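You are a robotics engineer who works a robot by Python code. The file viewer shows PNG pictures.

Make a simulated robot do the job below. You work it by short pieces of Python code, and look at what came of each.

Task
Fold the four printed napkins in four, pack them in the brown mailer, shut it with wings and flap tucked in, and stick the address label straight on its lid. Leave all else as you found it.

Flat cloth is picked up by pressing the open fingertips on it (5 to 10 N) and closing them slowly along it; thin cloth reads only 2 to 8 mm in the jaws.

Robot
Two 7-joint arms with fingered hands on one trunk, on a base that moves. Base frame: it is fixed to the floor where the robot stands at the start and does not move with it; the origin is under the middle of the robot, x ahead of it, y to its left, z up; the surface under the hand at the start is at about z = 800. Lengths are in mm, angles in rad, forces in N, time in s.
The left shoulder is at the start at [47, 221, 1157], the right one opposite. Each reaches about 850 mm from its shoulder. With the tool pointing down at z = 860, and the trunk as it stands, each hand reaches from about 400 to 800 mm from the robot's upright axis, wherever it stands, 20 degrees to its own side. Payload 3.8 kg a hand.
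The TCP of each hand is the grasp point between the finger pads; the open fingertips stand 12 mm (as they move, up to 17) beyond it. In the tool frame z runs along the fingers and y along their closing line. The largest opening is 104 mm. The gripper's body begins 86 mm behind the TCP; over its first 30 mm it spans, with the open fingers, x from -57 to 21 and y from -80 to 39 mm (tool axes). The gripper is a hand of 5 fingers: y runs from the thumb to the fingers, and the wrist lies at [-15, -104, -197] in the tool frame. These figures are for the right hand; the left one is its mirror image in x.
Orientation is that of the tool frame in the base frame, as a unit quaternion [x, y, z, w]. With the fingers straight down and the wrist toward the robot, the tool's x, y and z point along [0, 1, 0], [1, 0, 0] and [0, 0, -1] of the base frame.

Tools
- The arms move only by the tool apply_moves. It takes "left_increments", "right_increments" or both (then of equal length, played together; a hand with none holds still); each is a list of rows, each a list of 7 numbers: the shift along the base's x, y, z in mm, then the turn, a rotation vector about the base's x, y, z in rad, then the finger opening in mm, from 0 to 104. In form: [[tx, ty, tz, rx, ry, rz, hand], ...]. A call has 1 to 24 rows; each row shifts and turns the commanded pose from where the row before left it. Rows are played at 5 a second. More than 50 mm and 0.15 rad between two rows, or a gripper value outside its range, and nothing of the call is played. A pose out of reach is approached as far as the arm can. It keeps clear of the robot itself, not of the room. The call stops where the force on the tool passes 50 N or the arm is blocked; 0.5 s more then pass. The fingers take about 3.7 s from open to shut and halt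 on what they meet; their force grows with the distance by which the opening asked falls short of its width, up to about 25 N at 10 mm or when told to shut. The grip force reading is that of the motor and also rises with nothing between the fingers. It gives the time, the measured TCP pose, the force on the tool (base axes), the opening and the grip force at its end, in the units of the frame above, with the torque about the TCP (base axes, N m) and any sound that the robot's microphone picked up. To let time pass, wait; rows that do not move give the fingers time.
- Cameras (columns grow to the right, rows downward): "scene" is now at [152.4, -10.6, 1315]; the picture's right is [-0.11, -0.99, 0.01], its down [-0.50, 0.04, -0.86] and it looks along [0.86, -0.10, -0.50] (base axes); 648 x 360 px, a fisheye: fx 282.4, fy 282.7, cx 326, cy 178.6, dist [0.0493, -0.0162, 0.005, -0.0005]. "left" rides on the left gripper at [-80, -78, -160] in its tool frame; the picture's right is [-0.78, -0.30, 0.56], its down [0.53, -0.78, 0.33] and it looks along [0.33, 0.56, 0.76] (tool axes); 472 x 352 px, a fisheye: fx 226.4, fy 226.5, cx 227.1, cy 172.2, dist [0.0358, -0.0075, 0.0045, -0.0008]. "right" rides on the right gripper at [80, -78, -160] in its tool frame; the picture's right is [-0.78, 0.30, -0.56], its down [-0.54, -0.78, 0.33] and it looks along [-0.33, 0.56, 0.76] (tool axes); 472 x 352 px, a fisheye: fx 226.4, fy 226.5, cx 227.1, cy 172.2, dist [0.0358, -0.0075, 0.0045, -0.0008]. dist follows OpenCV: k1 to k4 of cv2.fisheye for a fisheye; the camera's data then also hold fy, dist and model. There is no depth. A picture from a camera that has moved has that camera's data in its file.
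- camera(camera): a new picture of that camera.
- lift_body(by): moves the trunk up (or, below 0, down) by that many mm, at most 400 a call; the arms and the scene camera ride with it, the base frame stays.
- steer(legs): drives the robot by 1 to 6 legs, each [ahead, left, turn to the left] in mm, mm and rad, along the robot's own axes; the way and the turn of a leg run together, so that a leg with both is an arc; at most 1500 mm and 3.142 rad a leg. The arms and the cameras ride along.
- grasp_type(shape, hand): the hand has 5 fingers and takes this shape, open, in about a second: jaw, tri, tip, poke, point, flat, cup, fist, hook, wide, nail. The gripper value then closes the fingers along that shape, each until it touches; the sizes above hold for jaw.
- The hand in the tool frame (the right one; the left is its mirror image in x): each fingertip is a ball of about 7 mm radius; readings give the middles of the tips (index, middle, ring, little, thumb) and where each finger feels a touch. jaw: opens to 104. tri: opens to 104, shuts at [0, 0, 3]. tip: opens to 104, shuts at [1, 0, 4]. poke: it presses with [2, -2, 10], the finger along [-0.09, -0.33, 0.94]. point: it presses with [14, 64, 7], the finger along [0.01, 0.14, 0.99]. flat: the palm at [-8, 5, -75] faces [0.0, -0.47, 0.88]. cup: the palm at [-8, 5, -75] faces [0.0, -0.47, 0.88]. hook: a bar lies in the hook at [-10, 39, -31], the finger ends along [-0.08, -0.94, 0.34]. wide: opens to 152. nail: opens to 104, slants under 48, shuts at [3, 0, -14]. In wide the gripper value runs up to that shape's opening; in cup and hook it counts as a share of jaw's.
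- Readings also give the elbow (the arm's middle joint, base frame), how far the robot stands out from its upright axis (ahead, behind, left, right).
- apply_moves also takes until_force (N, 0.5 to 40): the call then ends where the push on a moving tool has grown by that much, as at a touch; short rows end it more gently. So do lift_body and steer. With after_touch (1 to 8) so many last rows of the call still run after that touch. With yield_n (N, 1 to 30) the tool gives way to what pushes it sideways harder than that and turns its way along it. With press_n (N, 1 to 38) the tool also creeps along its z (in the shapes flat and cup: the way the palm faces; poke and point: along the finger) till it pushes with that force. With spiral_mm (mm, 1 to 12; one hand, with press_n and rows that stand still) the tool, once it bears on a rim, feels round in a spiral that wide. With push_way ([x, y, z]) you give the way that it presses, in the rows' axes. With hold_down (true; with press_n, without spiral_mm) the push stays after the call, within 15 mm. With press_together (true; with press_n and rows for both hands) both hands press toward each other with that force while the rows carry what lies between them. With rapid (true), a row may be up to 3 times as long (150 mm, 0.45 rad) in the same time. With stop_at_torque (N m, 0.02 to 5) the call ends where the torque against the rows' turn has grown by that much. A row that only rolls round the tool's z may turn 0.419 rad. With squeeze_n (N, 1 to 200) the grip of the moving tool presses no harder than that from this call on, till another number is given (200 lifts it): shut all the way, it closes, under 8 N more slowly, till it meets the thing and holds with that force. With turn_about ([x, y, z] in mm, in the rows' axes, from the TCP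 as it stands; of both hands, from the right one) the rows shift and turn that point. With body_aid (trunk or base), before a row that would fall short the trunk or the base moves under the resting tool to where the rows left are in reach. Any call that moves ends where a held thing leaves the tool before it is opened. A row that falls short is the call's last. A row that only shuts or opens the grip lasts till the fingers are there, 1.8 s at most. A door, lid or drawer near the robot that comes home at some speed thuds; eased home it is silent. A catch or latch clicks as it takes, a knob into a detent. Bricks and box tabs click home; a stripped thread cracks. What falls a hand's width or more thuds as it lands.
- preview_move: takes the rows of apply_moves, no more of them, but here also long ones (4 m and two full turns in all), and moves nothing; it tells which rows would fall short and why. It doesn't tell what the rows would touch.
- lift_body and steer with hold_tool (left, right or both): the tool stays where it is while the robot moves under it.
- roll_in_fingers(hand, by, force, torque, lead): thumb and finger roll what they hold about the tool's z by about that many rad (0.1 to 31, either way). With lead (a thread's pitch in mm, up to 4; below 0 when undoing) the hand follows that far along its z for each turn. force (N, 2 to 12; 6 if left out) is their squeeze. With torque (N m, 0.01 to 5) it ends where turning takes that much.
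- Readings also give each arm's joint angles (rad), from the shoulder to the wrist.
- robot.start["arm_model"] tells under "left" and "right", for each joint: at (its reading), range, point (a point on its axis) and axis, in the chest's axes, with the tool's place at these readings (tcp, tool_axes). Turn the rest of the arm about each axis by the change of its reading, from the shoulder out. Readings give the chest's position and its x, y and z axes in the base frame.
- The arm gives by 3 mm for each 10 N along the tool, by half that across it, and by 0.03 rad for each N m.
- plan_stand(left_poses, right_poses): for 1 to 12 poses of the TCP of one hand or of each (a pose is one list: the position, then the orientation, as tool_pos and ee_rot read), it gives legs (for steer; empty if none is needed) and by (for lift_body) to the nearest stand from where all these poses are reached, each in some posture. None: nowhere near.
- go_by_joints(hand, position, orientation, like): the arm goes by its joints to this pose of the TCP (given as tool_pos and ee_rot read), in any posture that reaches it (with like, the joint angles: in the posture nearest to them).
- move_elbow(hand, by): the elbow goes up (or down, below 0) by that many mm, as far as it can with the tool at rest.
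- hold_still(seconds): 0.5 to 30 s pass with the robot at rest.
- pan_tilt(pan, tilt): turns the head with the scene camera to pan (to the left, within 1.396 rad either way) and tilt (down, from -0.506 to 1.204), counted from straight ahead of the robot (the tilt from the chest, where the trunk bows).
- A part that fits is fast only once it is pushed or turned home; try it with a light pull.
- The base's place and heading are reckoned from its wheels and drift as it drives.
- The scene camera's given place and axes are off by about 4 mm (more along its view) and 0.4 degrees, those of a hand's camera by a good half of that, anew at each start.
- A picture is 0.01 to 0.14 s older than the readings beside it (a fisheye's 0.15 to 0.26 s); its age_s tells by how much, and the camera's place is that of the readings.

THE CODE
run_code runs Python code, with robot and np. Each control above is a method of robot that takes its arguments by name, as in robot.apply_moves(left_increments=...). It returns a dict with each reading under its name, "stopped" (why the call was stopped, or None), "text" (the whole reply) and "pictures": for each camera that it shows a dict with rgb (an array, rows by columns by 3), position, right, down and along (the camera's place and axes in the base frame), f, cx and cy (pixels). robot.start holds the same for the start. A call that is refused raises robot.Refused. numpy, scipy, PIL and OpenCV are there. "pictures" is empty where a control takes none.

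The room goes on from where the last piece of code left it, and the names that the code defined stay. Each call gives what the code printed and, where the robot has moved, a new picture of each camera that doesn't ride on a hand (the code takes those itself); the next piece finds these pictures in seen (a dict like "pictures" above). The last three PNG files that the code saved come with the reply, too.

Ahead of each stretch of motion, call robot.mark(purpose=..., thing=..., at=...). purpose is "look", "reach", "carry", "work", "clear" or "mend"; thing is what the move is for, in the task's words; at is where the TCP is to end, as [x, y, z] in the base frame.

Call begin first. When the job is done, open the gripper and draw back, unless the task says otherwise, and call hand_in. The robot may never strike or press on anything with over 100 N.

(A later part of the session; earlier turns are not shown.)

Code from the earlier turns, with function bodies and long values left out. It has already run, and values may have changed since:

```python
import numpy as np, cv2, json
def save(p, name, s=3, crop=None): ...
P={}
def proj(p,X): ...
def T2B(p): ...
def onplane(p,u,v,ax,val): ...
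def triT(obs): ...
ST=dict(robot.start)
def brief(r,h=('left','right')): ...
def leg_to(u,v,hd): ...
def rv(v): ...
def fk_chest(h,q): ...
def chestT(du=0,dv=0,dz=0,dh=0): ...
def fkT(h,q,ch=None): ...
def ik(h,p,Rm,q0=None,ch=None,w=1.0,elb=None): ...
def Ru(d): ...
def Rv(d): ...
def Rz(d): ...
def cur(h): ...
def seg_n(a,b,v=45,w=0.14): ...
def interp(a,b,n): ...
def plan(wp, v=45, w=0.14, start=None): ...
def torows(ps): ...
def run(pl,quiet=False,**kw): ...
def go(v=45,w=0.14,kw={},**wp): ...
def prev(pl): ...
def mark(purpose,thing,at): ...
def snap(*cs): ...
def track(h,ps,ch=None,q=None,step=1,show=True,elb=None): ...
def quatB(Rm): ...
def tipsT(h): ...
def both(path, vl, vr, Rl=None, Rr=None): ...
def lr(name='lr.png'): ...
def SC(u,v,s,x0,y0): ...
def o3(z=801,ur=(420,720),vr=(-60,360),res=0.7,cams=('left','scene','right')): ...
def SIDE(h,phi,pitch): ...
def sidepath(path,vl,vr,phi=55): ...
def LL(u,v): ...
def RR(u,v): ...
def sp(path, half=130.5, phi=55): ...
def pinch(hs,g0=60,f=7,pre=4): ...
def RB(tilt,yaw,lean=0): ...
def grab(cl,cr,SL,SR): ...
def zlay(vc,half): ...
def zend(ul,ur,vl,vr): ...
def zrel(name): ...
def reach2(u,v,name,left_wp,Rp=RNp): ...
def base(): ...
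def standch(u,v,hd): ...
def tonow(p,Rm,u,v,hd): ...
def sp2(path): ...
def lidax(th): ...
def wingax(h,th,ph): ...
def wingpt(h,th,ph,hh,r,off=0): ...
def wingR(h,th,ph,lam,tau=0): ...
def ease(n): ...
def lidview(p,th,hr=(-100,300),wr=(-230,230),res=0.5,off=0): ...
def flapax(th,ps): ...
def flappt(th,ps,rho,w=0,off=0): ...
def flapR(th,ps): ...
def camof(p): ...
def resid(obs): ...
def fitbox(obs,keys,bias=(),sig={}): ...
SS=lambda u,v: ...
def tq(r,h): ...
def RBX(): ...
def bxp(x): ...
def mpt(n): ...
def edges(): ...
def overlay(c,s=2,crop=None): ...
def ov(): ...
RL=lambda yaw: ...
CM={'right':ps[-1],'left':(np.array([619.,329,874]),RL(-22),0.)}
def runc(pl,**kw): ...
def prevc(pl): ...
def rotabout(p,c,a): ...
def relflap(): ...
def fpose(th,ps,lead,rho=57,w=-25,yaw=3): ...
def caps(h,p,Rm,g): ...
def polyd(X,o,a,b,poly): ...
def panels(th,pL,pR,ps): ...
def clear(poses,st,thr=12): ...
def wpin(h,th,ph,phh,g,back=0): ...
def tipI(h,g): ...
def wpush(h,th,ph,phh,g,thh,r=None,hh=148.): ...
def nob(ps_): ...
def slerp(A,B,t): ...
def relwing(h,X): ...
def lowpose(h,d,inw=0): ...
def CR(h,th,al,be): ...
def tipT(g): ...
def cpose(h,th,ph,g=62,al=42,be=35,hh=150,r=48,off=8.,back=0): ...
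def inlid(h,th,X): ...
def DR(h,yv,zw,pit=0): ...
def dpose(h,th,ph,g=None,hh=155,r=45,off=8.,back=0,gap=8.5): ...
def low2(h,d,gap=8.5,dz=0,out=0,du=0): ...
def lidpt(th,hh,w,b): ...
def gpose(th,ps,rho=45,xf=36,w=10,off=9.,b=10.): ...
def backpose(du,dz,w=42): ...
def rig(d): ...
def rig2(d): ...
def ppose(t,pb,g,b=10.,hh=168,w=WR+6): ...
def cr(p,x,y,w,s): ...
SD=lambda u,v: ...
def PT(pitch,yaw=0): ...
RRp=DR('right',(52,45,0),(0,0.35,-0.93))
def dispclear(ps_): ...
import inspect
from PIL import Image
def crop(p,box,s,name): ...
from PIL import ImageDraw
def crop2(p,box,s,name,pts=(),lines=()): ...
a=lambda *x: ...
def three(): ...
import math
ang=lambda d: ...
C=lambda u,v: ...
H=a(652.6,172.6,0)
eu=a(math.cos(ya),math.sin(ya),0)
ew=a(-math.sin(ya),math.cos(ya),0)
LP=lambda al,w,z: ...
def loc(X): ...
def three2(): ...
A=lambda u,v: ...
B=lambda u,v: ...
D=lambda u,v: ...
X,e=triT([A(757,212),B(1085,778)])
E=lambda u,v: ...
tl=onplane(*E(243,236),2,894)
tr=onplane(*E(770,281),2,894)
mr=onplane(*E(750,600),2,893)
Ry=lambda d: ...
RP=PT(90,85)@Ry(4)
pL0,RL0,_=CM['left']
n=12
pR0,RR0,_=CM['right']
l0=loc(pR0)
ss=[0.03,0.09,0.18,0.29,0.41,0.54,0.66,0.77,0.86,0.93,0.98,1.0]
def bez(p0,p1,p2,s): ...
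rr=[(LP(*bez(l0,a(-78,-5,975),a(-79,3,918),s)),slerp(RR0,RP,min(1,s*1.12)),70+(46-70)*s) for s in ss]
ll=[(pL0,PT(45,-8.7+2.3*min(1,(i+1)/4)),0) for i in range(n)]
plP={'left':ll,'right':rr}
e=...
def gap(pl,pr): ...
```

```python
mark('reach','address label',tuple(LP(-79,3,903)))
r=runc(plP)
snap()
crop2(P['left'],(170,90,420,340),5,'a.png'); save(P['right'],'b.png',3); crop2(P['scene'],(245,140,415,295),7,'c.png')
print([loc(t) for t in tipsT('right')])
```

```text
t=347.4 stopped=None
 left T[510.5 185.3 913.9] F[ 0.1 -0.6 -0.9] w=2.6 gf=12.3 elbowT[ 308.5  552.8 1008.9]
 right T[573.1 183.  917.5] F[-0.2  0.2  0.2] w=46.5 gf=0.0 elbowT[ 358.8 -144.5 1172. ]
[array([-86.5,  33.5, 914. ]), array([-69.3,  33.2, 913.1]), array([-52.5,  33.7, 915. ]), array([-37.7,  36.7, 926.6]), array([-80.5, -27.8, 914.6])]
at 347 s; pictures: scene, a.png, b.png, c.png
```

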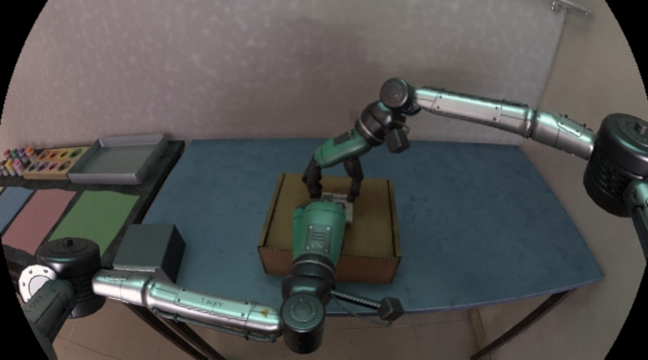

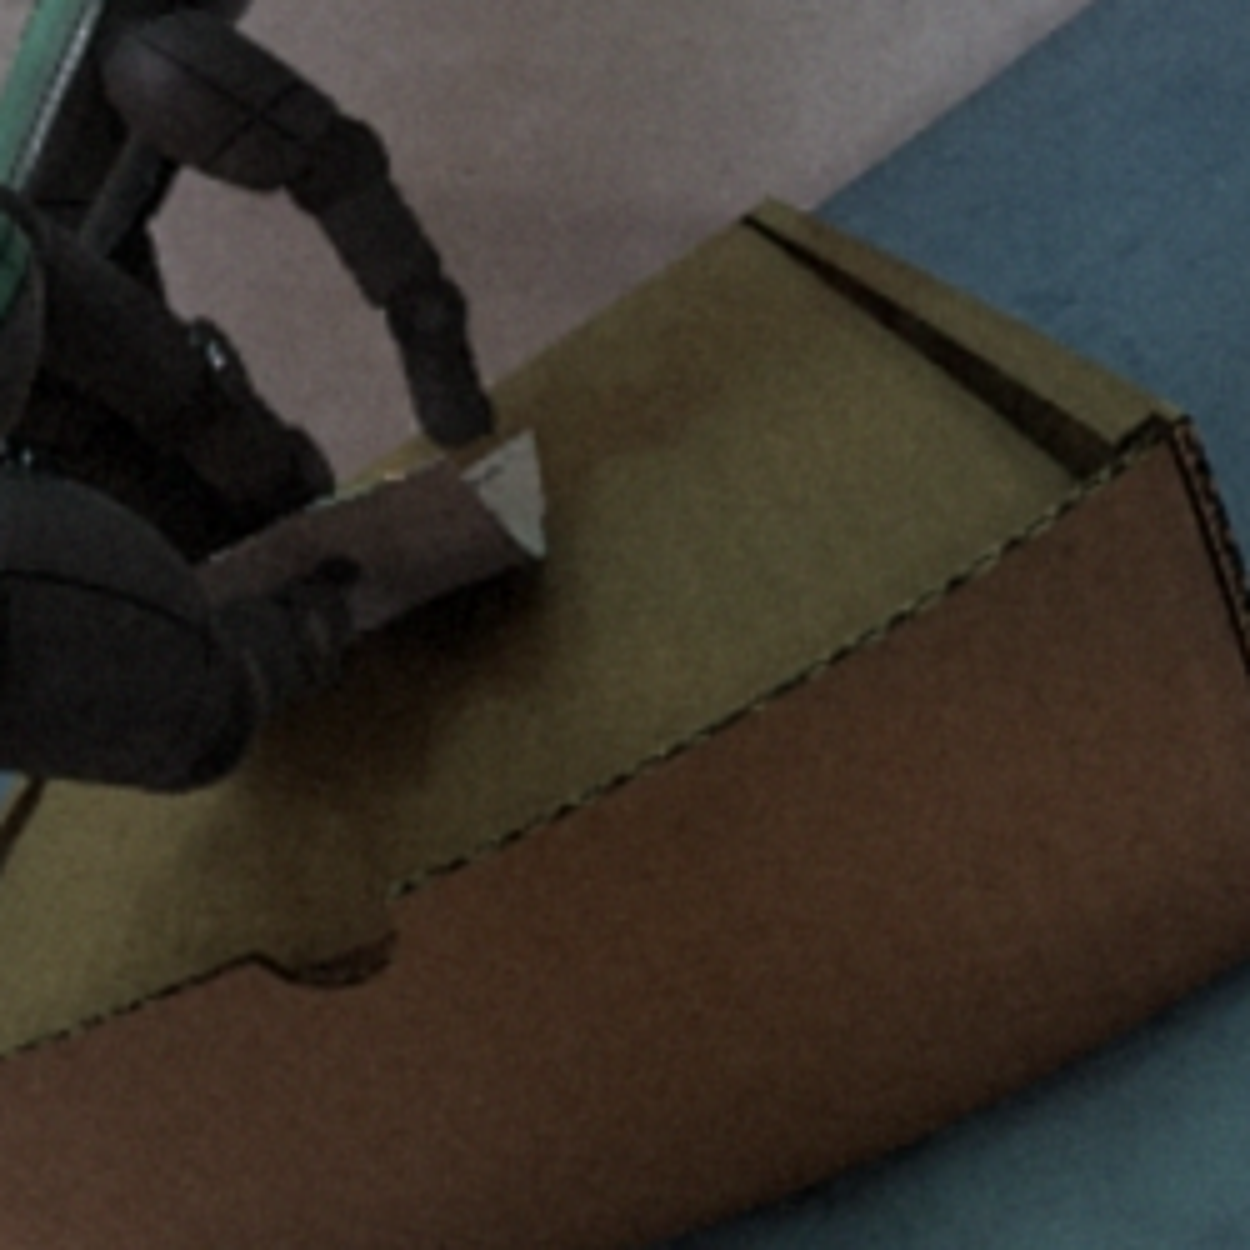

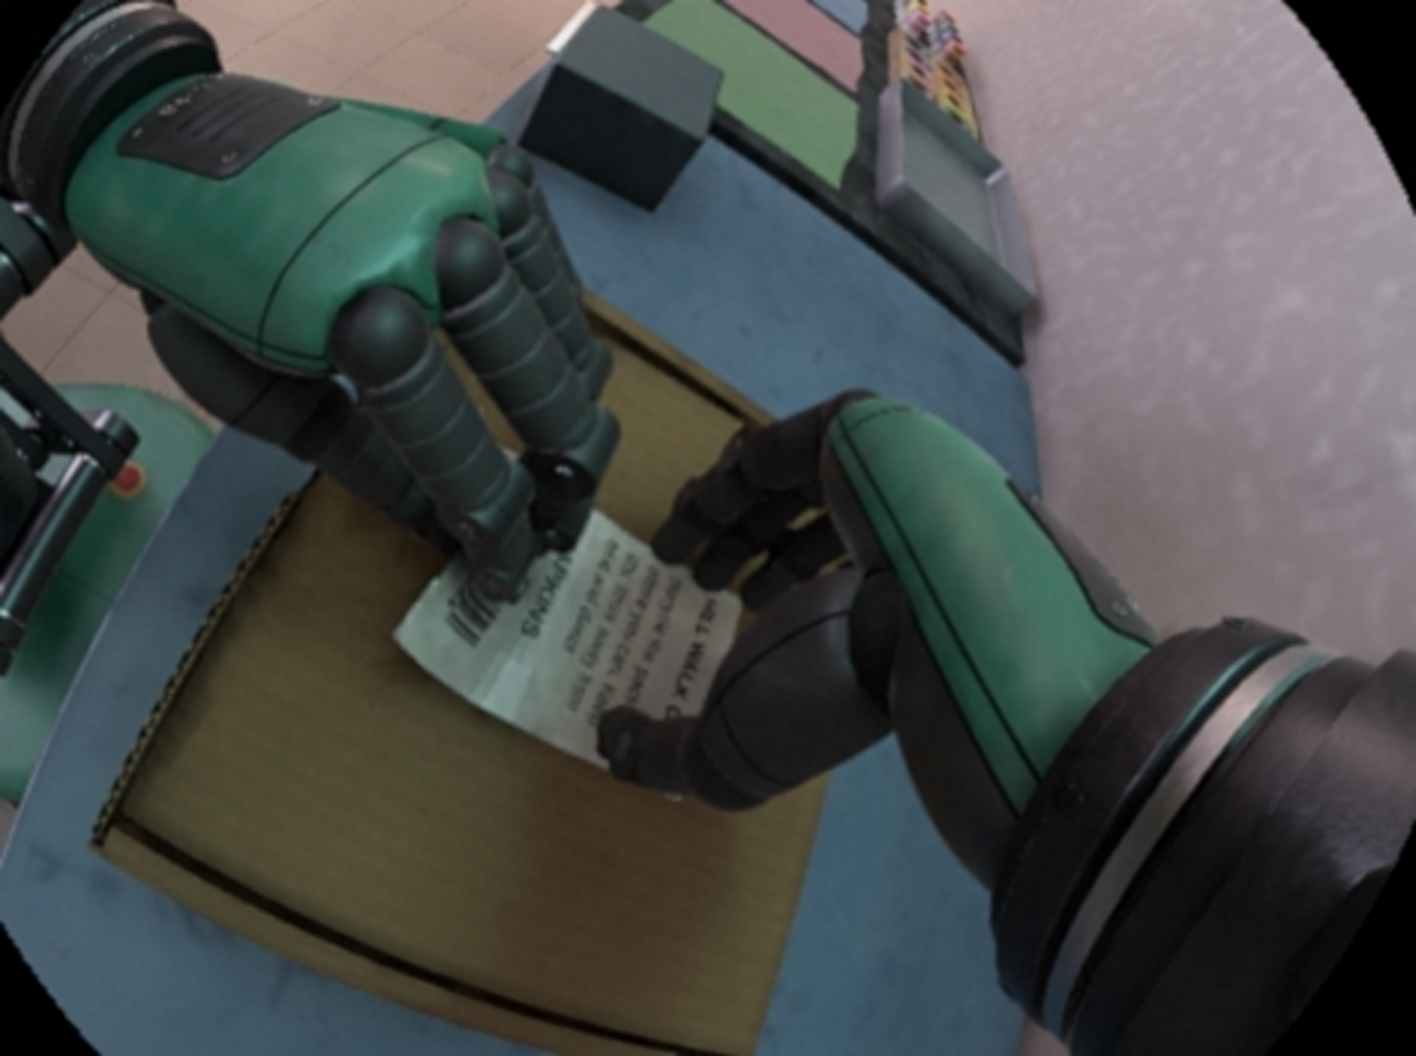

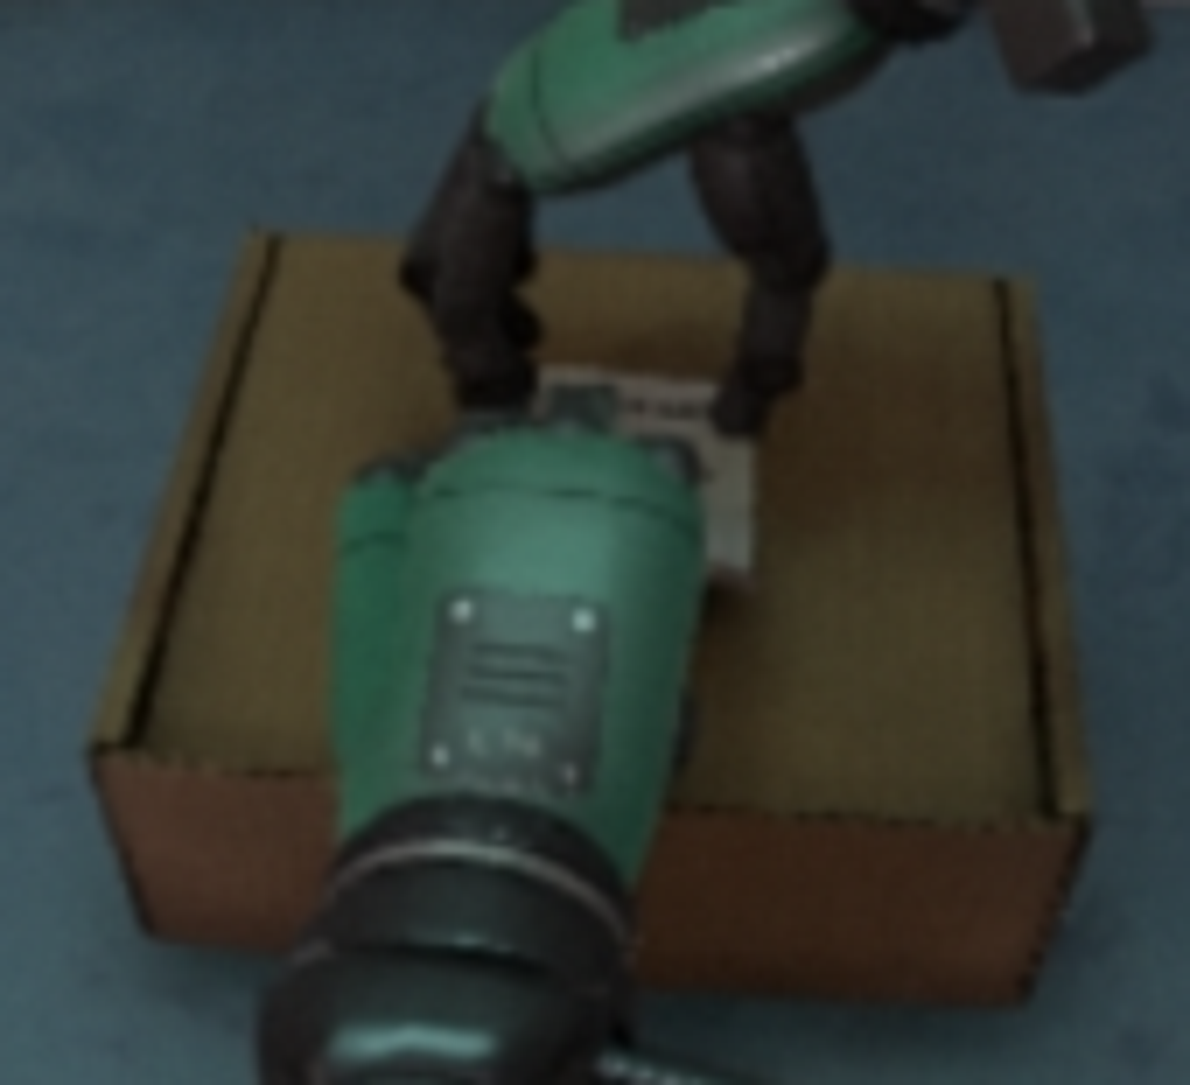

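```python
import cv2
def lidz(al): return 895+ (al)*(7/198.)
def lidview(p,name,dz=0,s=4,pts=(),ret=False):
    al=np.arange(20,-225,-1/s); w=np.arange(140,-140,-1/s)
    AL,W=np.meshgrid(al,w,indexing='ij')
    X=H[None]+AL.reshape(-1,1)*eu+W.reshape(-1,1)*ew; X[:,2]=lidz(AL.ravel())+dz
    o=T2B(a(0,0,0)); M=np.stack([T2B(e)-o for e in np.eye(3)],1)
    q=proj(p,X@M.T+o).astype(np.float32)
    im=cv2.remap(p['rgb'],q[:,0].reshape(AL.shape),q[:,1].reshape(AL.shape),cv2.INTER_CUBIC)
    im=np.clip(im.astype(float)*1.5,0,255).astype(np.uint8)
    I=Image.fromarray(im); d=ImageDraw.Draw(I)
    for x in range(0,-221,-20):
        for y in range(-120,121,20):
            cx,cy=(140-y)*s,(20-x)*s; d.line([cx-3,cy,cx+3,cy],fill=(0,255,255)); d.line([cx,cy-3,cx,cy+3],fill=(0,255,255))
        d.text((2,(20-x)*s-5),str(x),fill=(255,255,0))
    for y in range(-120,121,20): d.text(((140-y)*s-8,2),str(y),fill=(255,255,0))
    for t in pts:
        l=loc(t); cx,cy=(140-l[1])*s,(20-l[0])*s; d.ellipse([cx-5,cy-5,cx+5,cy+5],outline=(255,0,0),width=2)
    I.save(name)
    if ret: return im
lidview(P['right'],'a.png',pts=tipsT('right')); lidview(P['scene'],'b.png',pts=tipsT('right'))
```

```text
at 347 s; pictures: a.png, b.png
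```

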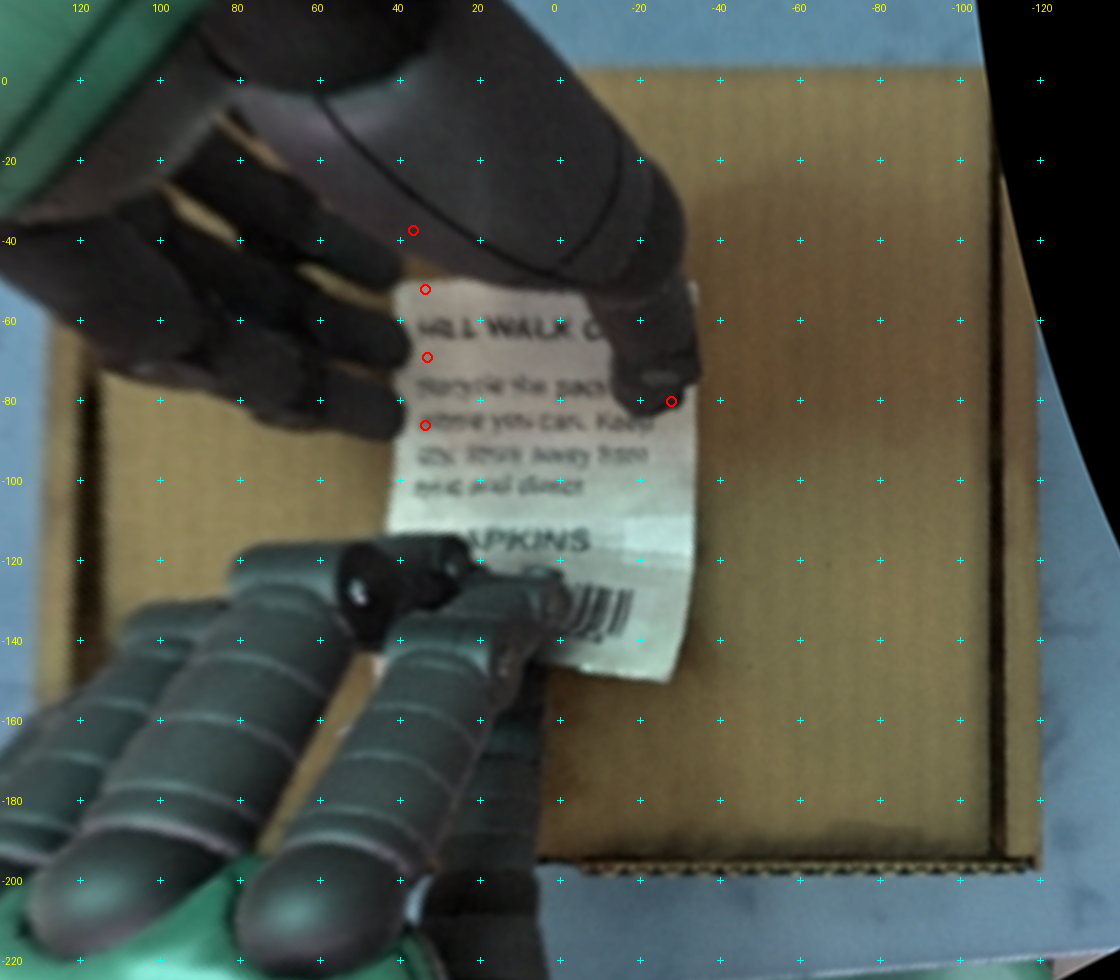

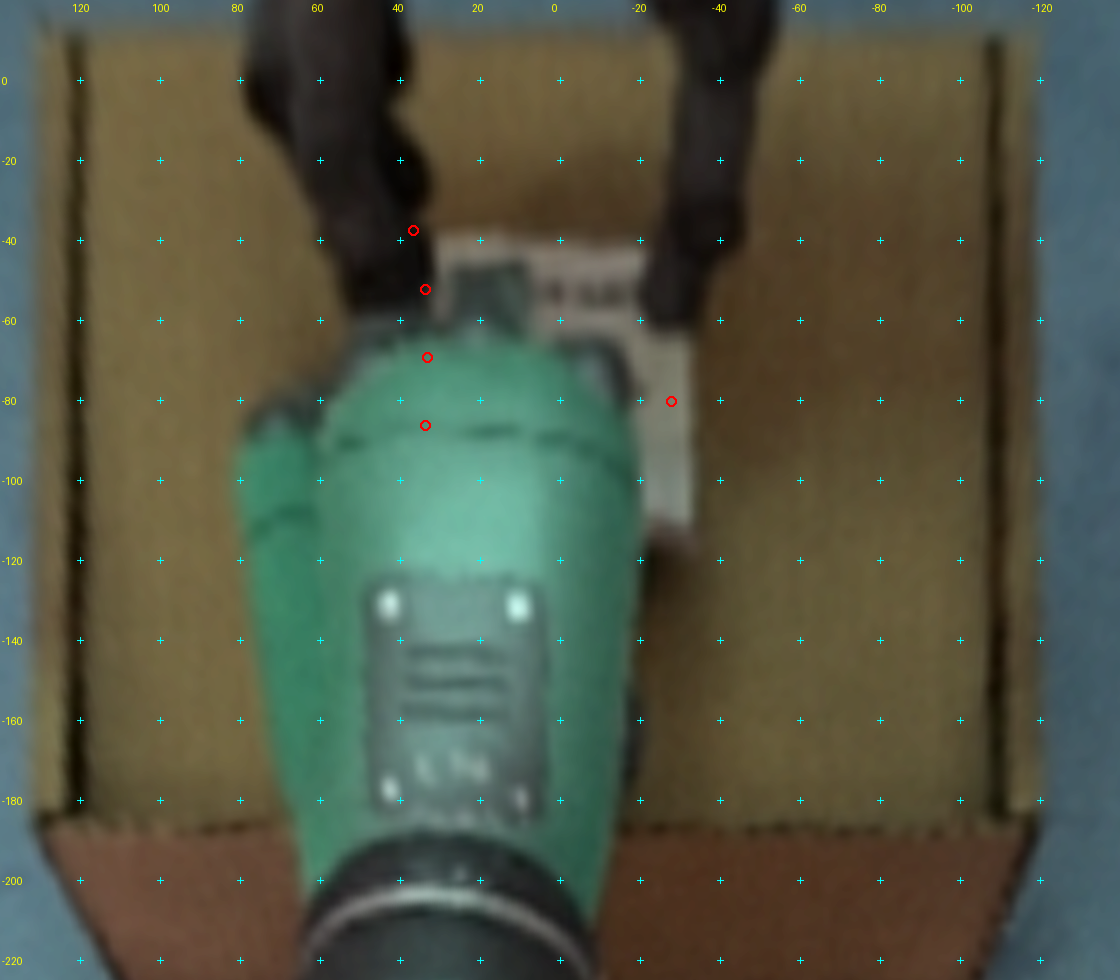

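```python
mark('work','address label',tuple(LP(-82,3,902)))
dn=[(LP(-81,3,912),RP,46),(LP(-82,3,908),RP,46),(LP(-82,3,905.5),RP,46)]
r=runc({'right':dn})
p=CM['right'][0].copy()
r=runc({'right':[(p,RP,46)]*7},press_n=9,hold_down=True)
print([l for l in r['text'].split('\n') if l.startswith('right_t') or l.startswith('right_f') or l.startswith('right_m') or 'sound' in l or 'press' in l or 'push' in l])
print([loc(t) for t in tipsT('right')]); print(CM['right'][0], cur('right')[0])
snap(); lidview(P['right'],'a.png',pts=tipsT('right')); crop2(P['left'],(170,90,420,340),5,'b.png')
```

```text
t=348.3 stopped=None
 right T[569.9 183.  905.5] F[-0.4  0.4  1.6] w=46.5 gf=0.1 elbowT[ 358.8 -146.7 1166.7]
t=349.9 stopped=None
 right T[570.  184.1 904.5] F[-1.9 -0.1 10.4] w=46.3 gf=0.0 elbowT[ 357.9 -147.1 1163.9]
['right_tool_pos: [597.9, -35.5, 904.5]', 'right_force: [-1.8, 0.6, 10.4]', 'right_mean force: [-0.81, 0.77, 7.33]', 'right_still pressing with: 9', 'right_fingertips: [[6.0, 30.3, 3.7], [-11.3, 29.4, 3.3], [-27.8, 30.4, 0.1], [-41.7, 33.2, -12.6], [0.2, -31.0, 3.2]]', 'right_touch: [-, [-14.5, 27.0, 10.9], -, -, -]']
[array([-89.7,  34.4, 901.4]), array([-72.4,  33.6, 900.5]), array([-55.7,  34.6, 902.6]), array([-40.9,  37.4, 914.3]), array([-83.7, -26.9, 901.2])]
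[571.2 182.9 905.5] [570.  184.1 904.5]
at 350 s; pictures: scene, a.png, b.png
```

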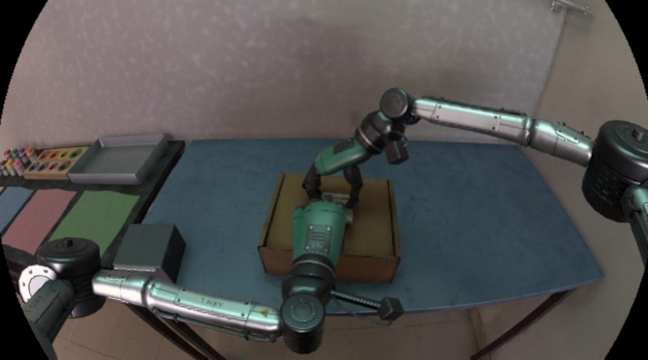

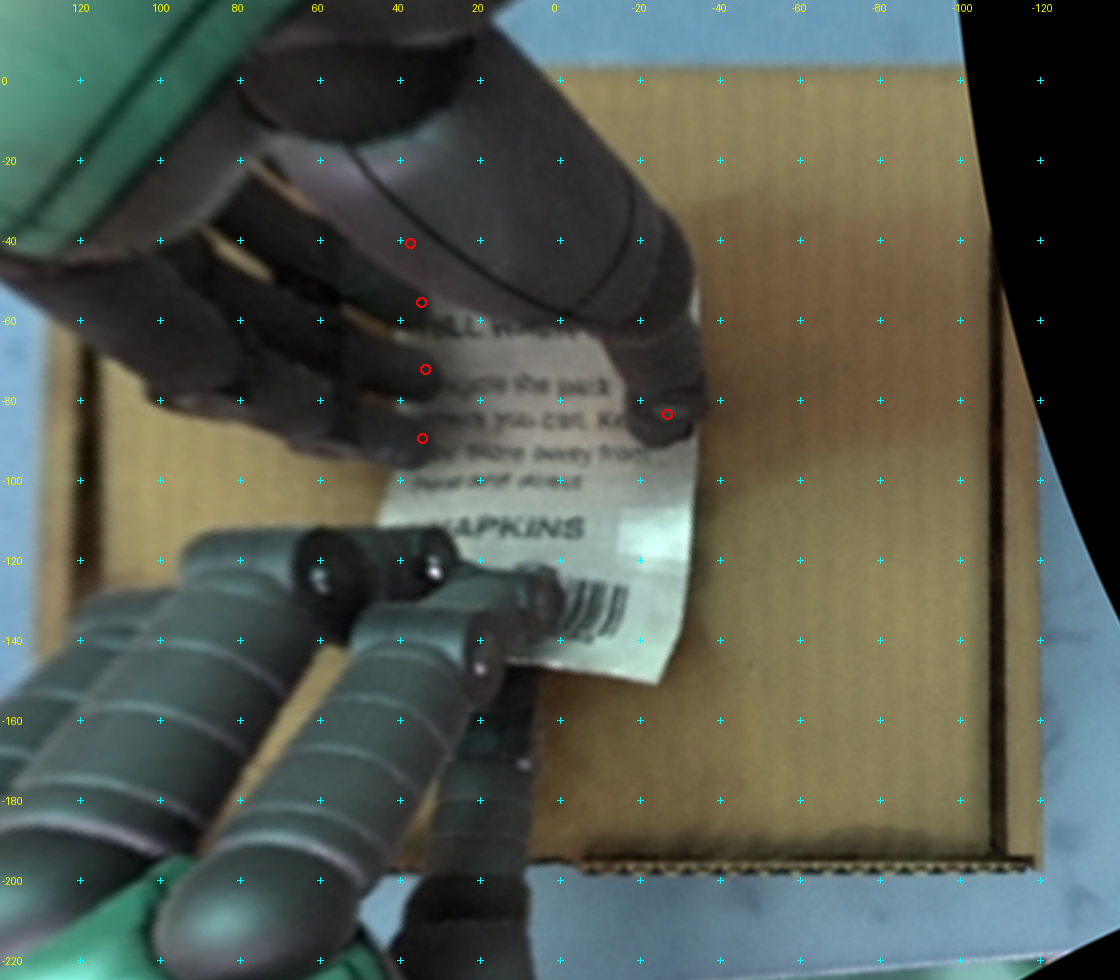

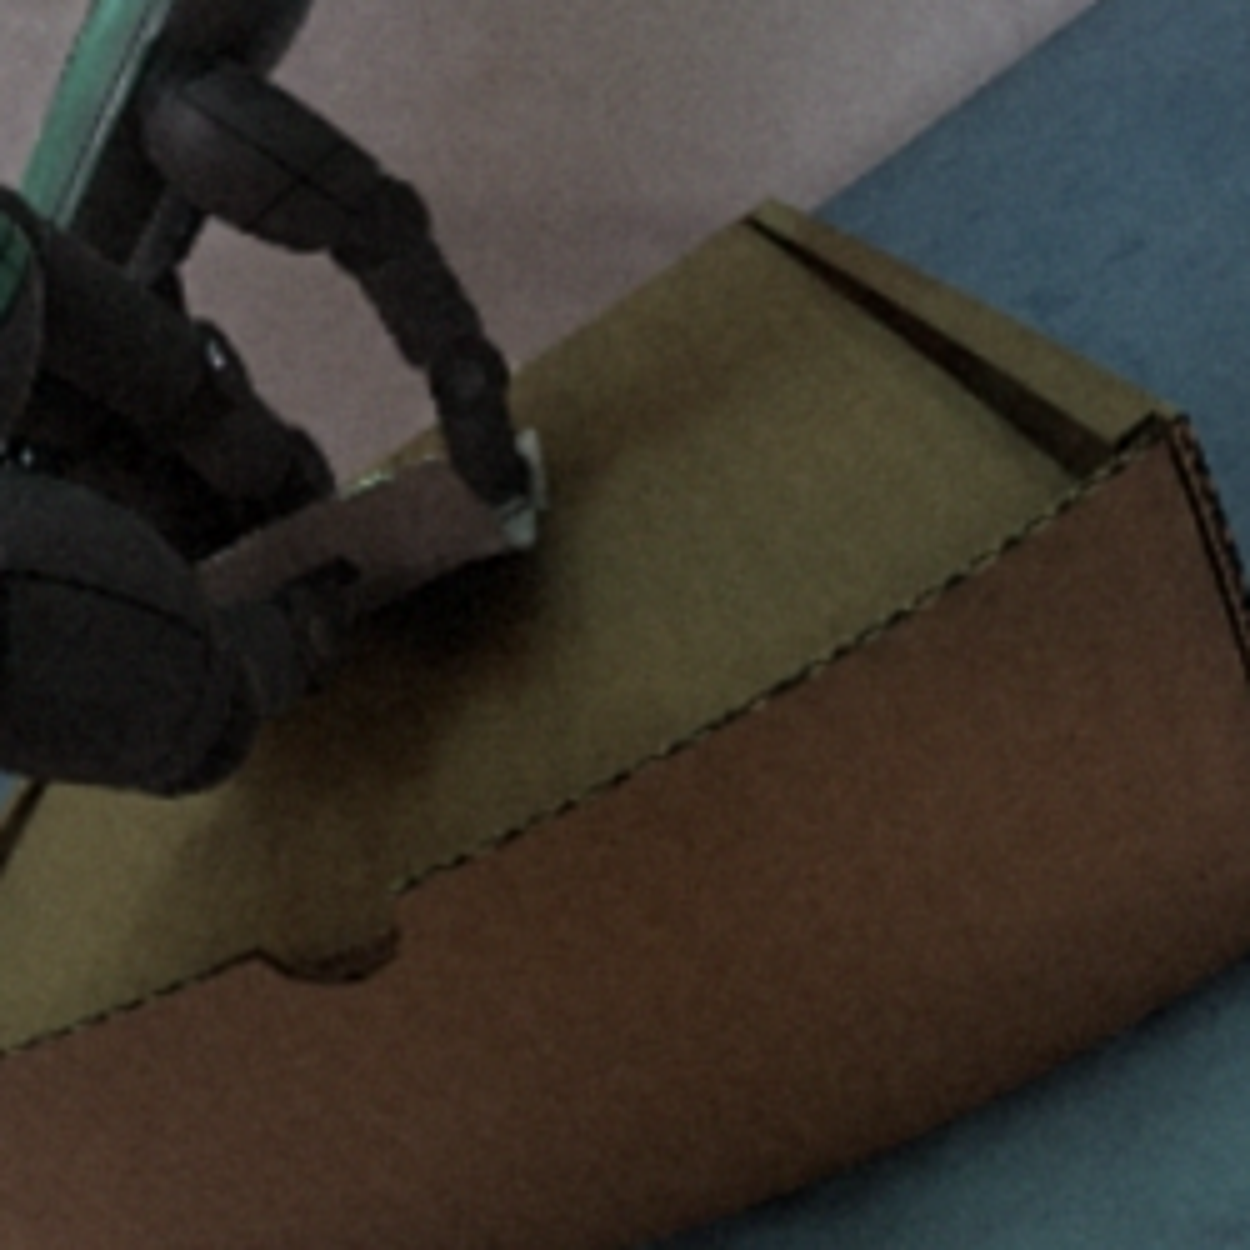

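```python
pL0,RL0,_=CM['left']
rows=[(-148,1.5,916,45.5,16),(-157,1.5,919,47,18),(-169,2,923,49,20),(-183,2.5,928,52,22),(-196,3,933,55,24),(-205,3,937,57,24)]
wd=[(pL0,RL0,15)]+[(LP(al,w,z),PT(p,-6),g) for al,w,z,p,g in rows]
prevc({'left':wd})
mark('clear','address label',tuple(wd[-1][0]))
r=runc({'left':wd})
print([l for l in r['text'].split('\n') if l.startswith('right_t') or l.startswith('right_f') or l.startswith('left_t') or 'sound' in l or 'press' in l or 'push' in l])
snap(); lidview(P['right'],'a.png',pts=tipsT('right')); crop2(P['left'],(170,90,420,340),5,'b.png')
```

```text
7 rows: every row is in reach
left fingertips at the last pose, as now bent (base frame): [[494.0, 7.0, 939.0], [502.0, 21.0, 938.0], [503.0, 38.0, 939.0], [506.0, 55.0, 950.0], [488.0, 19.0, 935.0]]
t=353.4 stopped=None
 left T[449.  191.4 937.3] F[ 0.1 -0.6 -0.5] w=25.0 gf=0.1 elbowT[ 310.4  550.3 1010. ]
['left_tool_pos: [487.8, 15.2, 937.3]', 'right_tool_pos: [596.6, -36.4, 904.7]', 'right_force: [-3.0, -0.9, 8.9]', 'right_still pressing with: 9', 'right_fingertips: [[6.0, 30.3, 3.7], [-10.7, 30.3, 4.0], [-27.8, 30.4, 0.1], [-41.7, 33.2, -12.6], [0.2, -31.0, 3.2]]', 'right_touch: [-, [-15.5, 29.6, 10.2], -, -, [-5.3, -33.0, 10.7]]']
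at 353 s; pictures: scene, a.png, b.png
```

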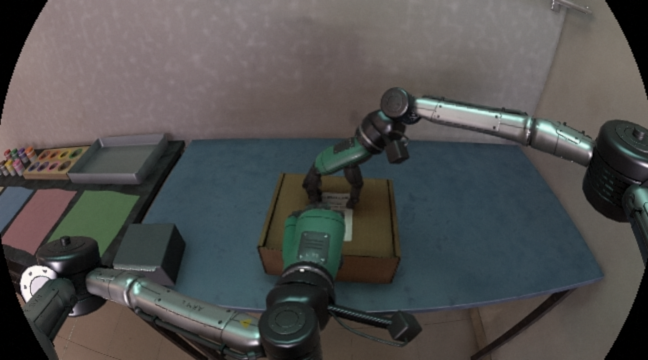

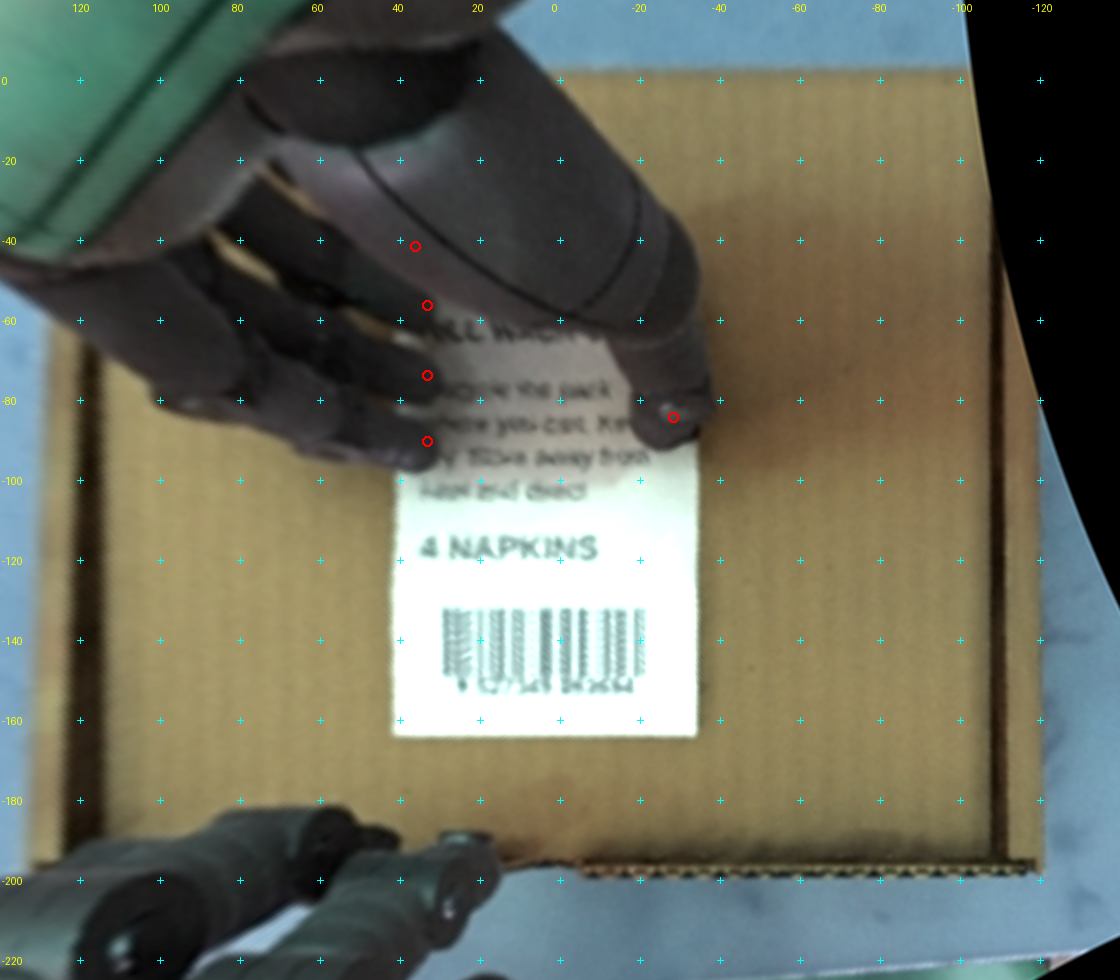

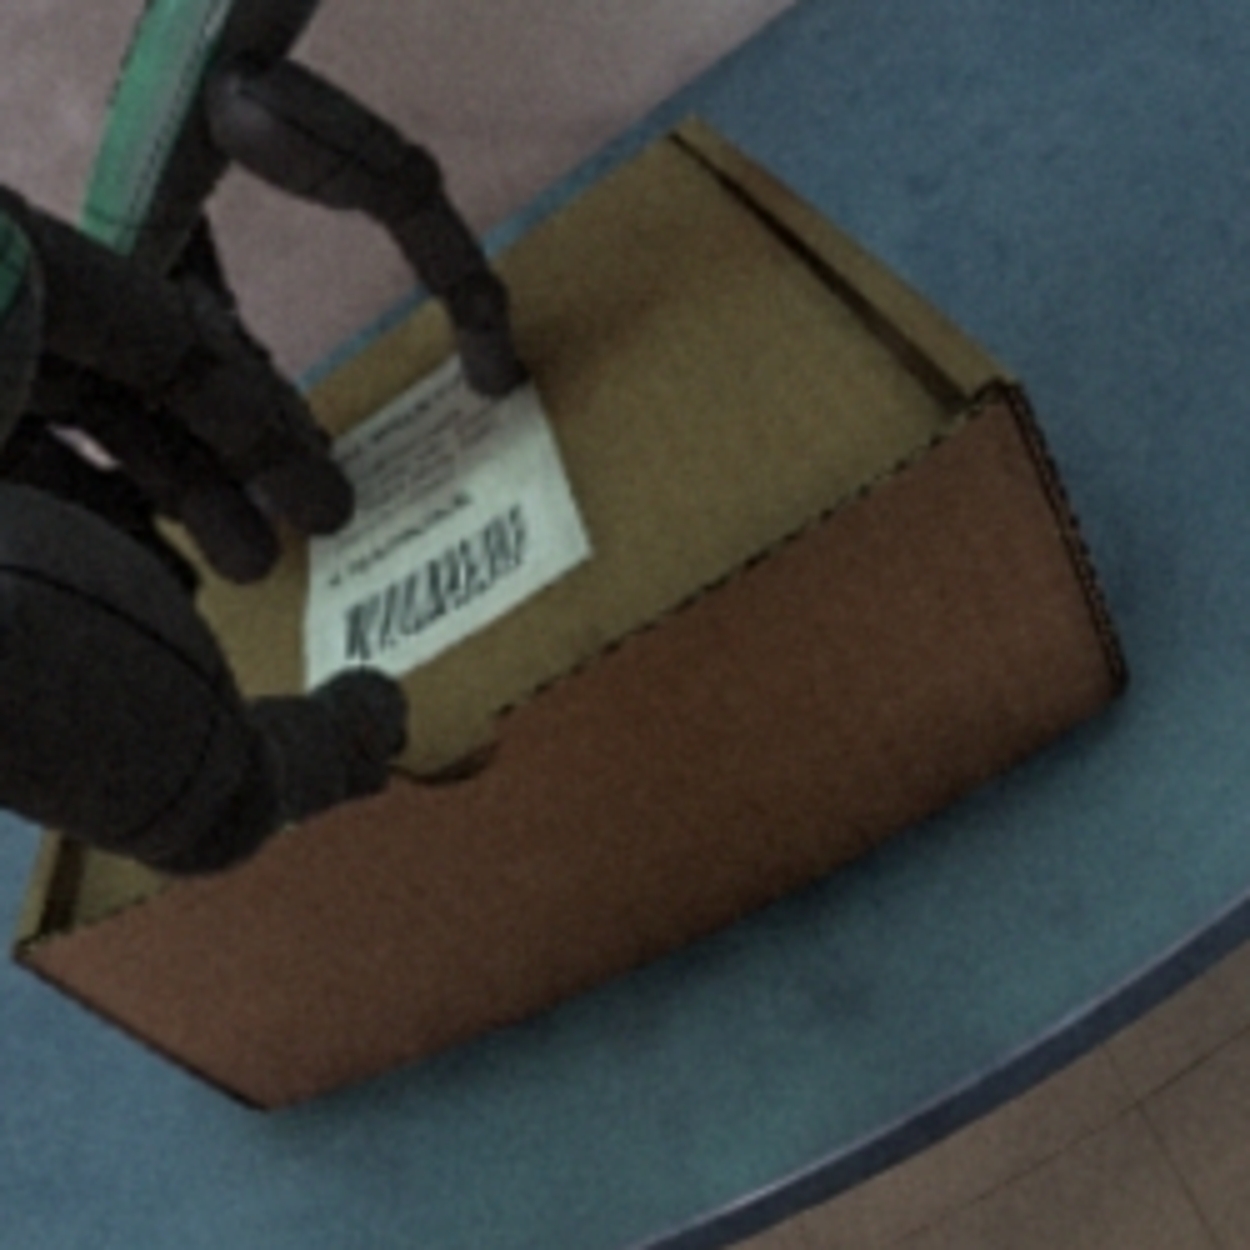

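```python
mark('reach','address label',tuple(LP(-195,0,850)))
r=robot.grasp_type(shape='flat',hand='left'); brief(r)
print(r['text'])
print([loc(t) for t in tipsT('left')])
snap(); save(P['left'],'a.png',3); save(P['right'],'b.png',3)
```

```text
t=354.3 stopped=None
 left T[449.4 192.2 936.6] F[ 0.1 -0.4 -0.5] w=95.9 gf=0.1 elbowT[ 309.9  551.3 1009.9]
 right T[569.4 182.8 904.7] F[-1.8 -1.9  8.8] w=46.5 gf=0.1 elbowT[ 358.2 -147.9 1164. ]
time: 354.3
left_tool_pos: [488.5, 15.8, 936.6]
left_ee_rot: [0.819, 0.497, 0.149, 0.243]
left_force: [0.0, -0.4, -0.5]
left_wrist_torque: [0.01, -0.08, 0.04]
left_gripper_width: 95.9
left_gripper_force: 0.1
left_shape: flat
left_fingertips: [[-11.4, 91.6, -19.0], [11.6, 104.2, -18.7], [33.3, 96.3, -21.0], [54.0, 70.4, -31.4], [-43.9, 54.2, -45.7]]
left_joint angles: [1.119, 0.569, -1.573, 2.423, -0.241, -1.744, 1.466]
left_elbow: [489.0, 401.1, 1009.9]
right_tool_pos: [596.9, -36.5, 904.7]
right_ee_rot: [0.227, 0.973, 0.008, -0.035]
right_force: [-2.4, -1.1, 8.8]
right_still pressing with: 9
right_wrist_torque: [0.08, -0.2, -0.01]
right_gripper_width: 46.5
right_gripper_force: 0.1
right_shape: jaw
right_fingertips: [[6.0, 30.3, 3.7], [-10.7, 30.3, 4.0], [-27.8, 30.4, 0.1], [-41.7, 33.2, -12.6], [0.2, -31.0, 3.2]]
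right_touch: [-, [-15.3, 29.1, 12.1], -, -, [-4.5, -32.5, 10.5]]
right_joint angles: [1.768, 0.536, -1.822, 1.412, 2.187, -0.918, -0.827]
right_elbow: [280.0, -267.9, 1164.0]
trunk travel left (down, up): [-232.0, 225.0]
robot x, y, heading: [112.5, 171.2, -0.372]
stands out: [600.0, 370.0, 410.0, 420.0]
chest position: [119.8, 164.9, 1159.4]
chest axes: [[0.9239, -0.3594, -0.1317], [0.3626, 0.932, 0.0003], [0.1227, -0.0481, 0.9913]]
head pan, tilt: [0.0, 0.579]
[array([-138.1,  -11.4, 1002.6]), array([-126.9,   11.4, 1009.3]), array([-134.4,   33.3, 1006.9]), array([-161.4,   54.5, 1001.5]), array([-184.6,  -43. , 1004.4])]
at 354 s; pictures: scene, a.png, b.png
```

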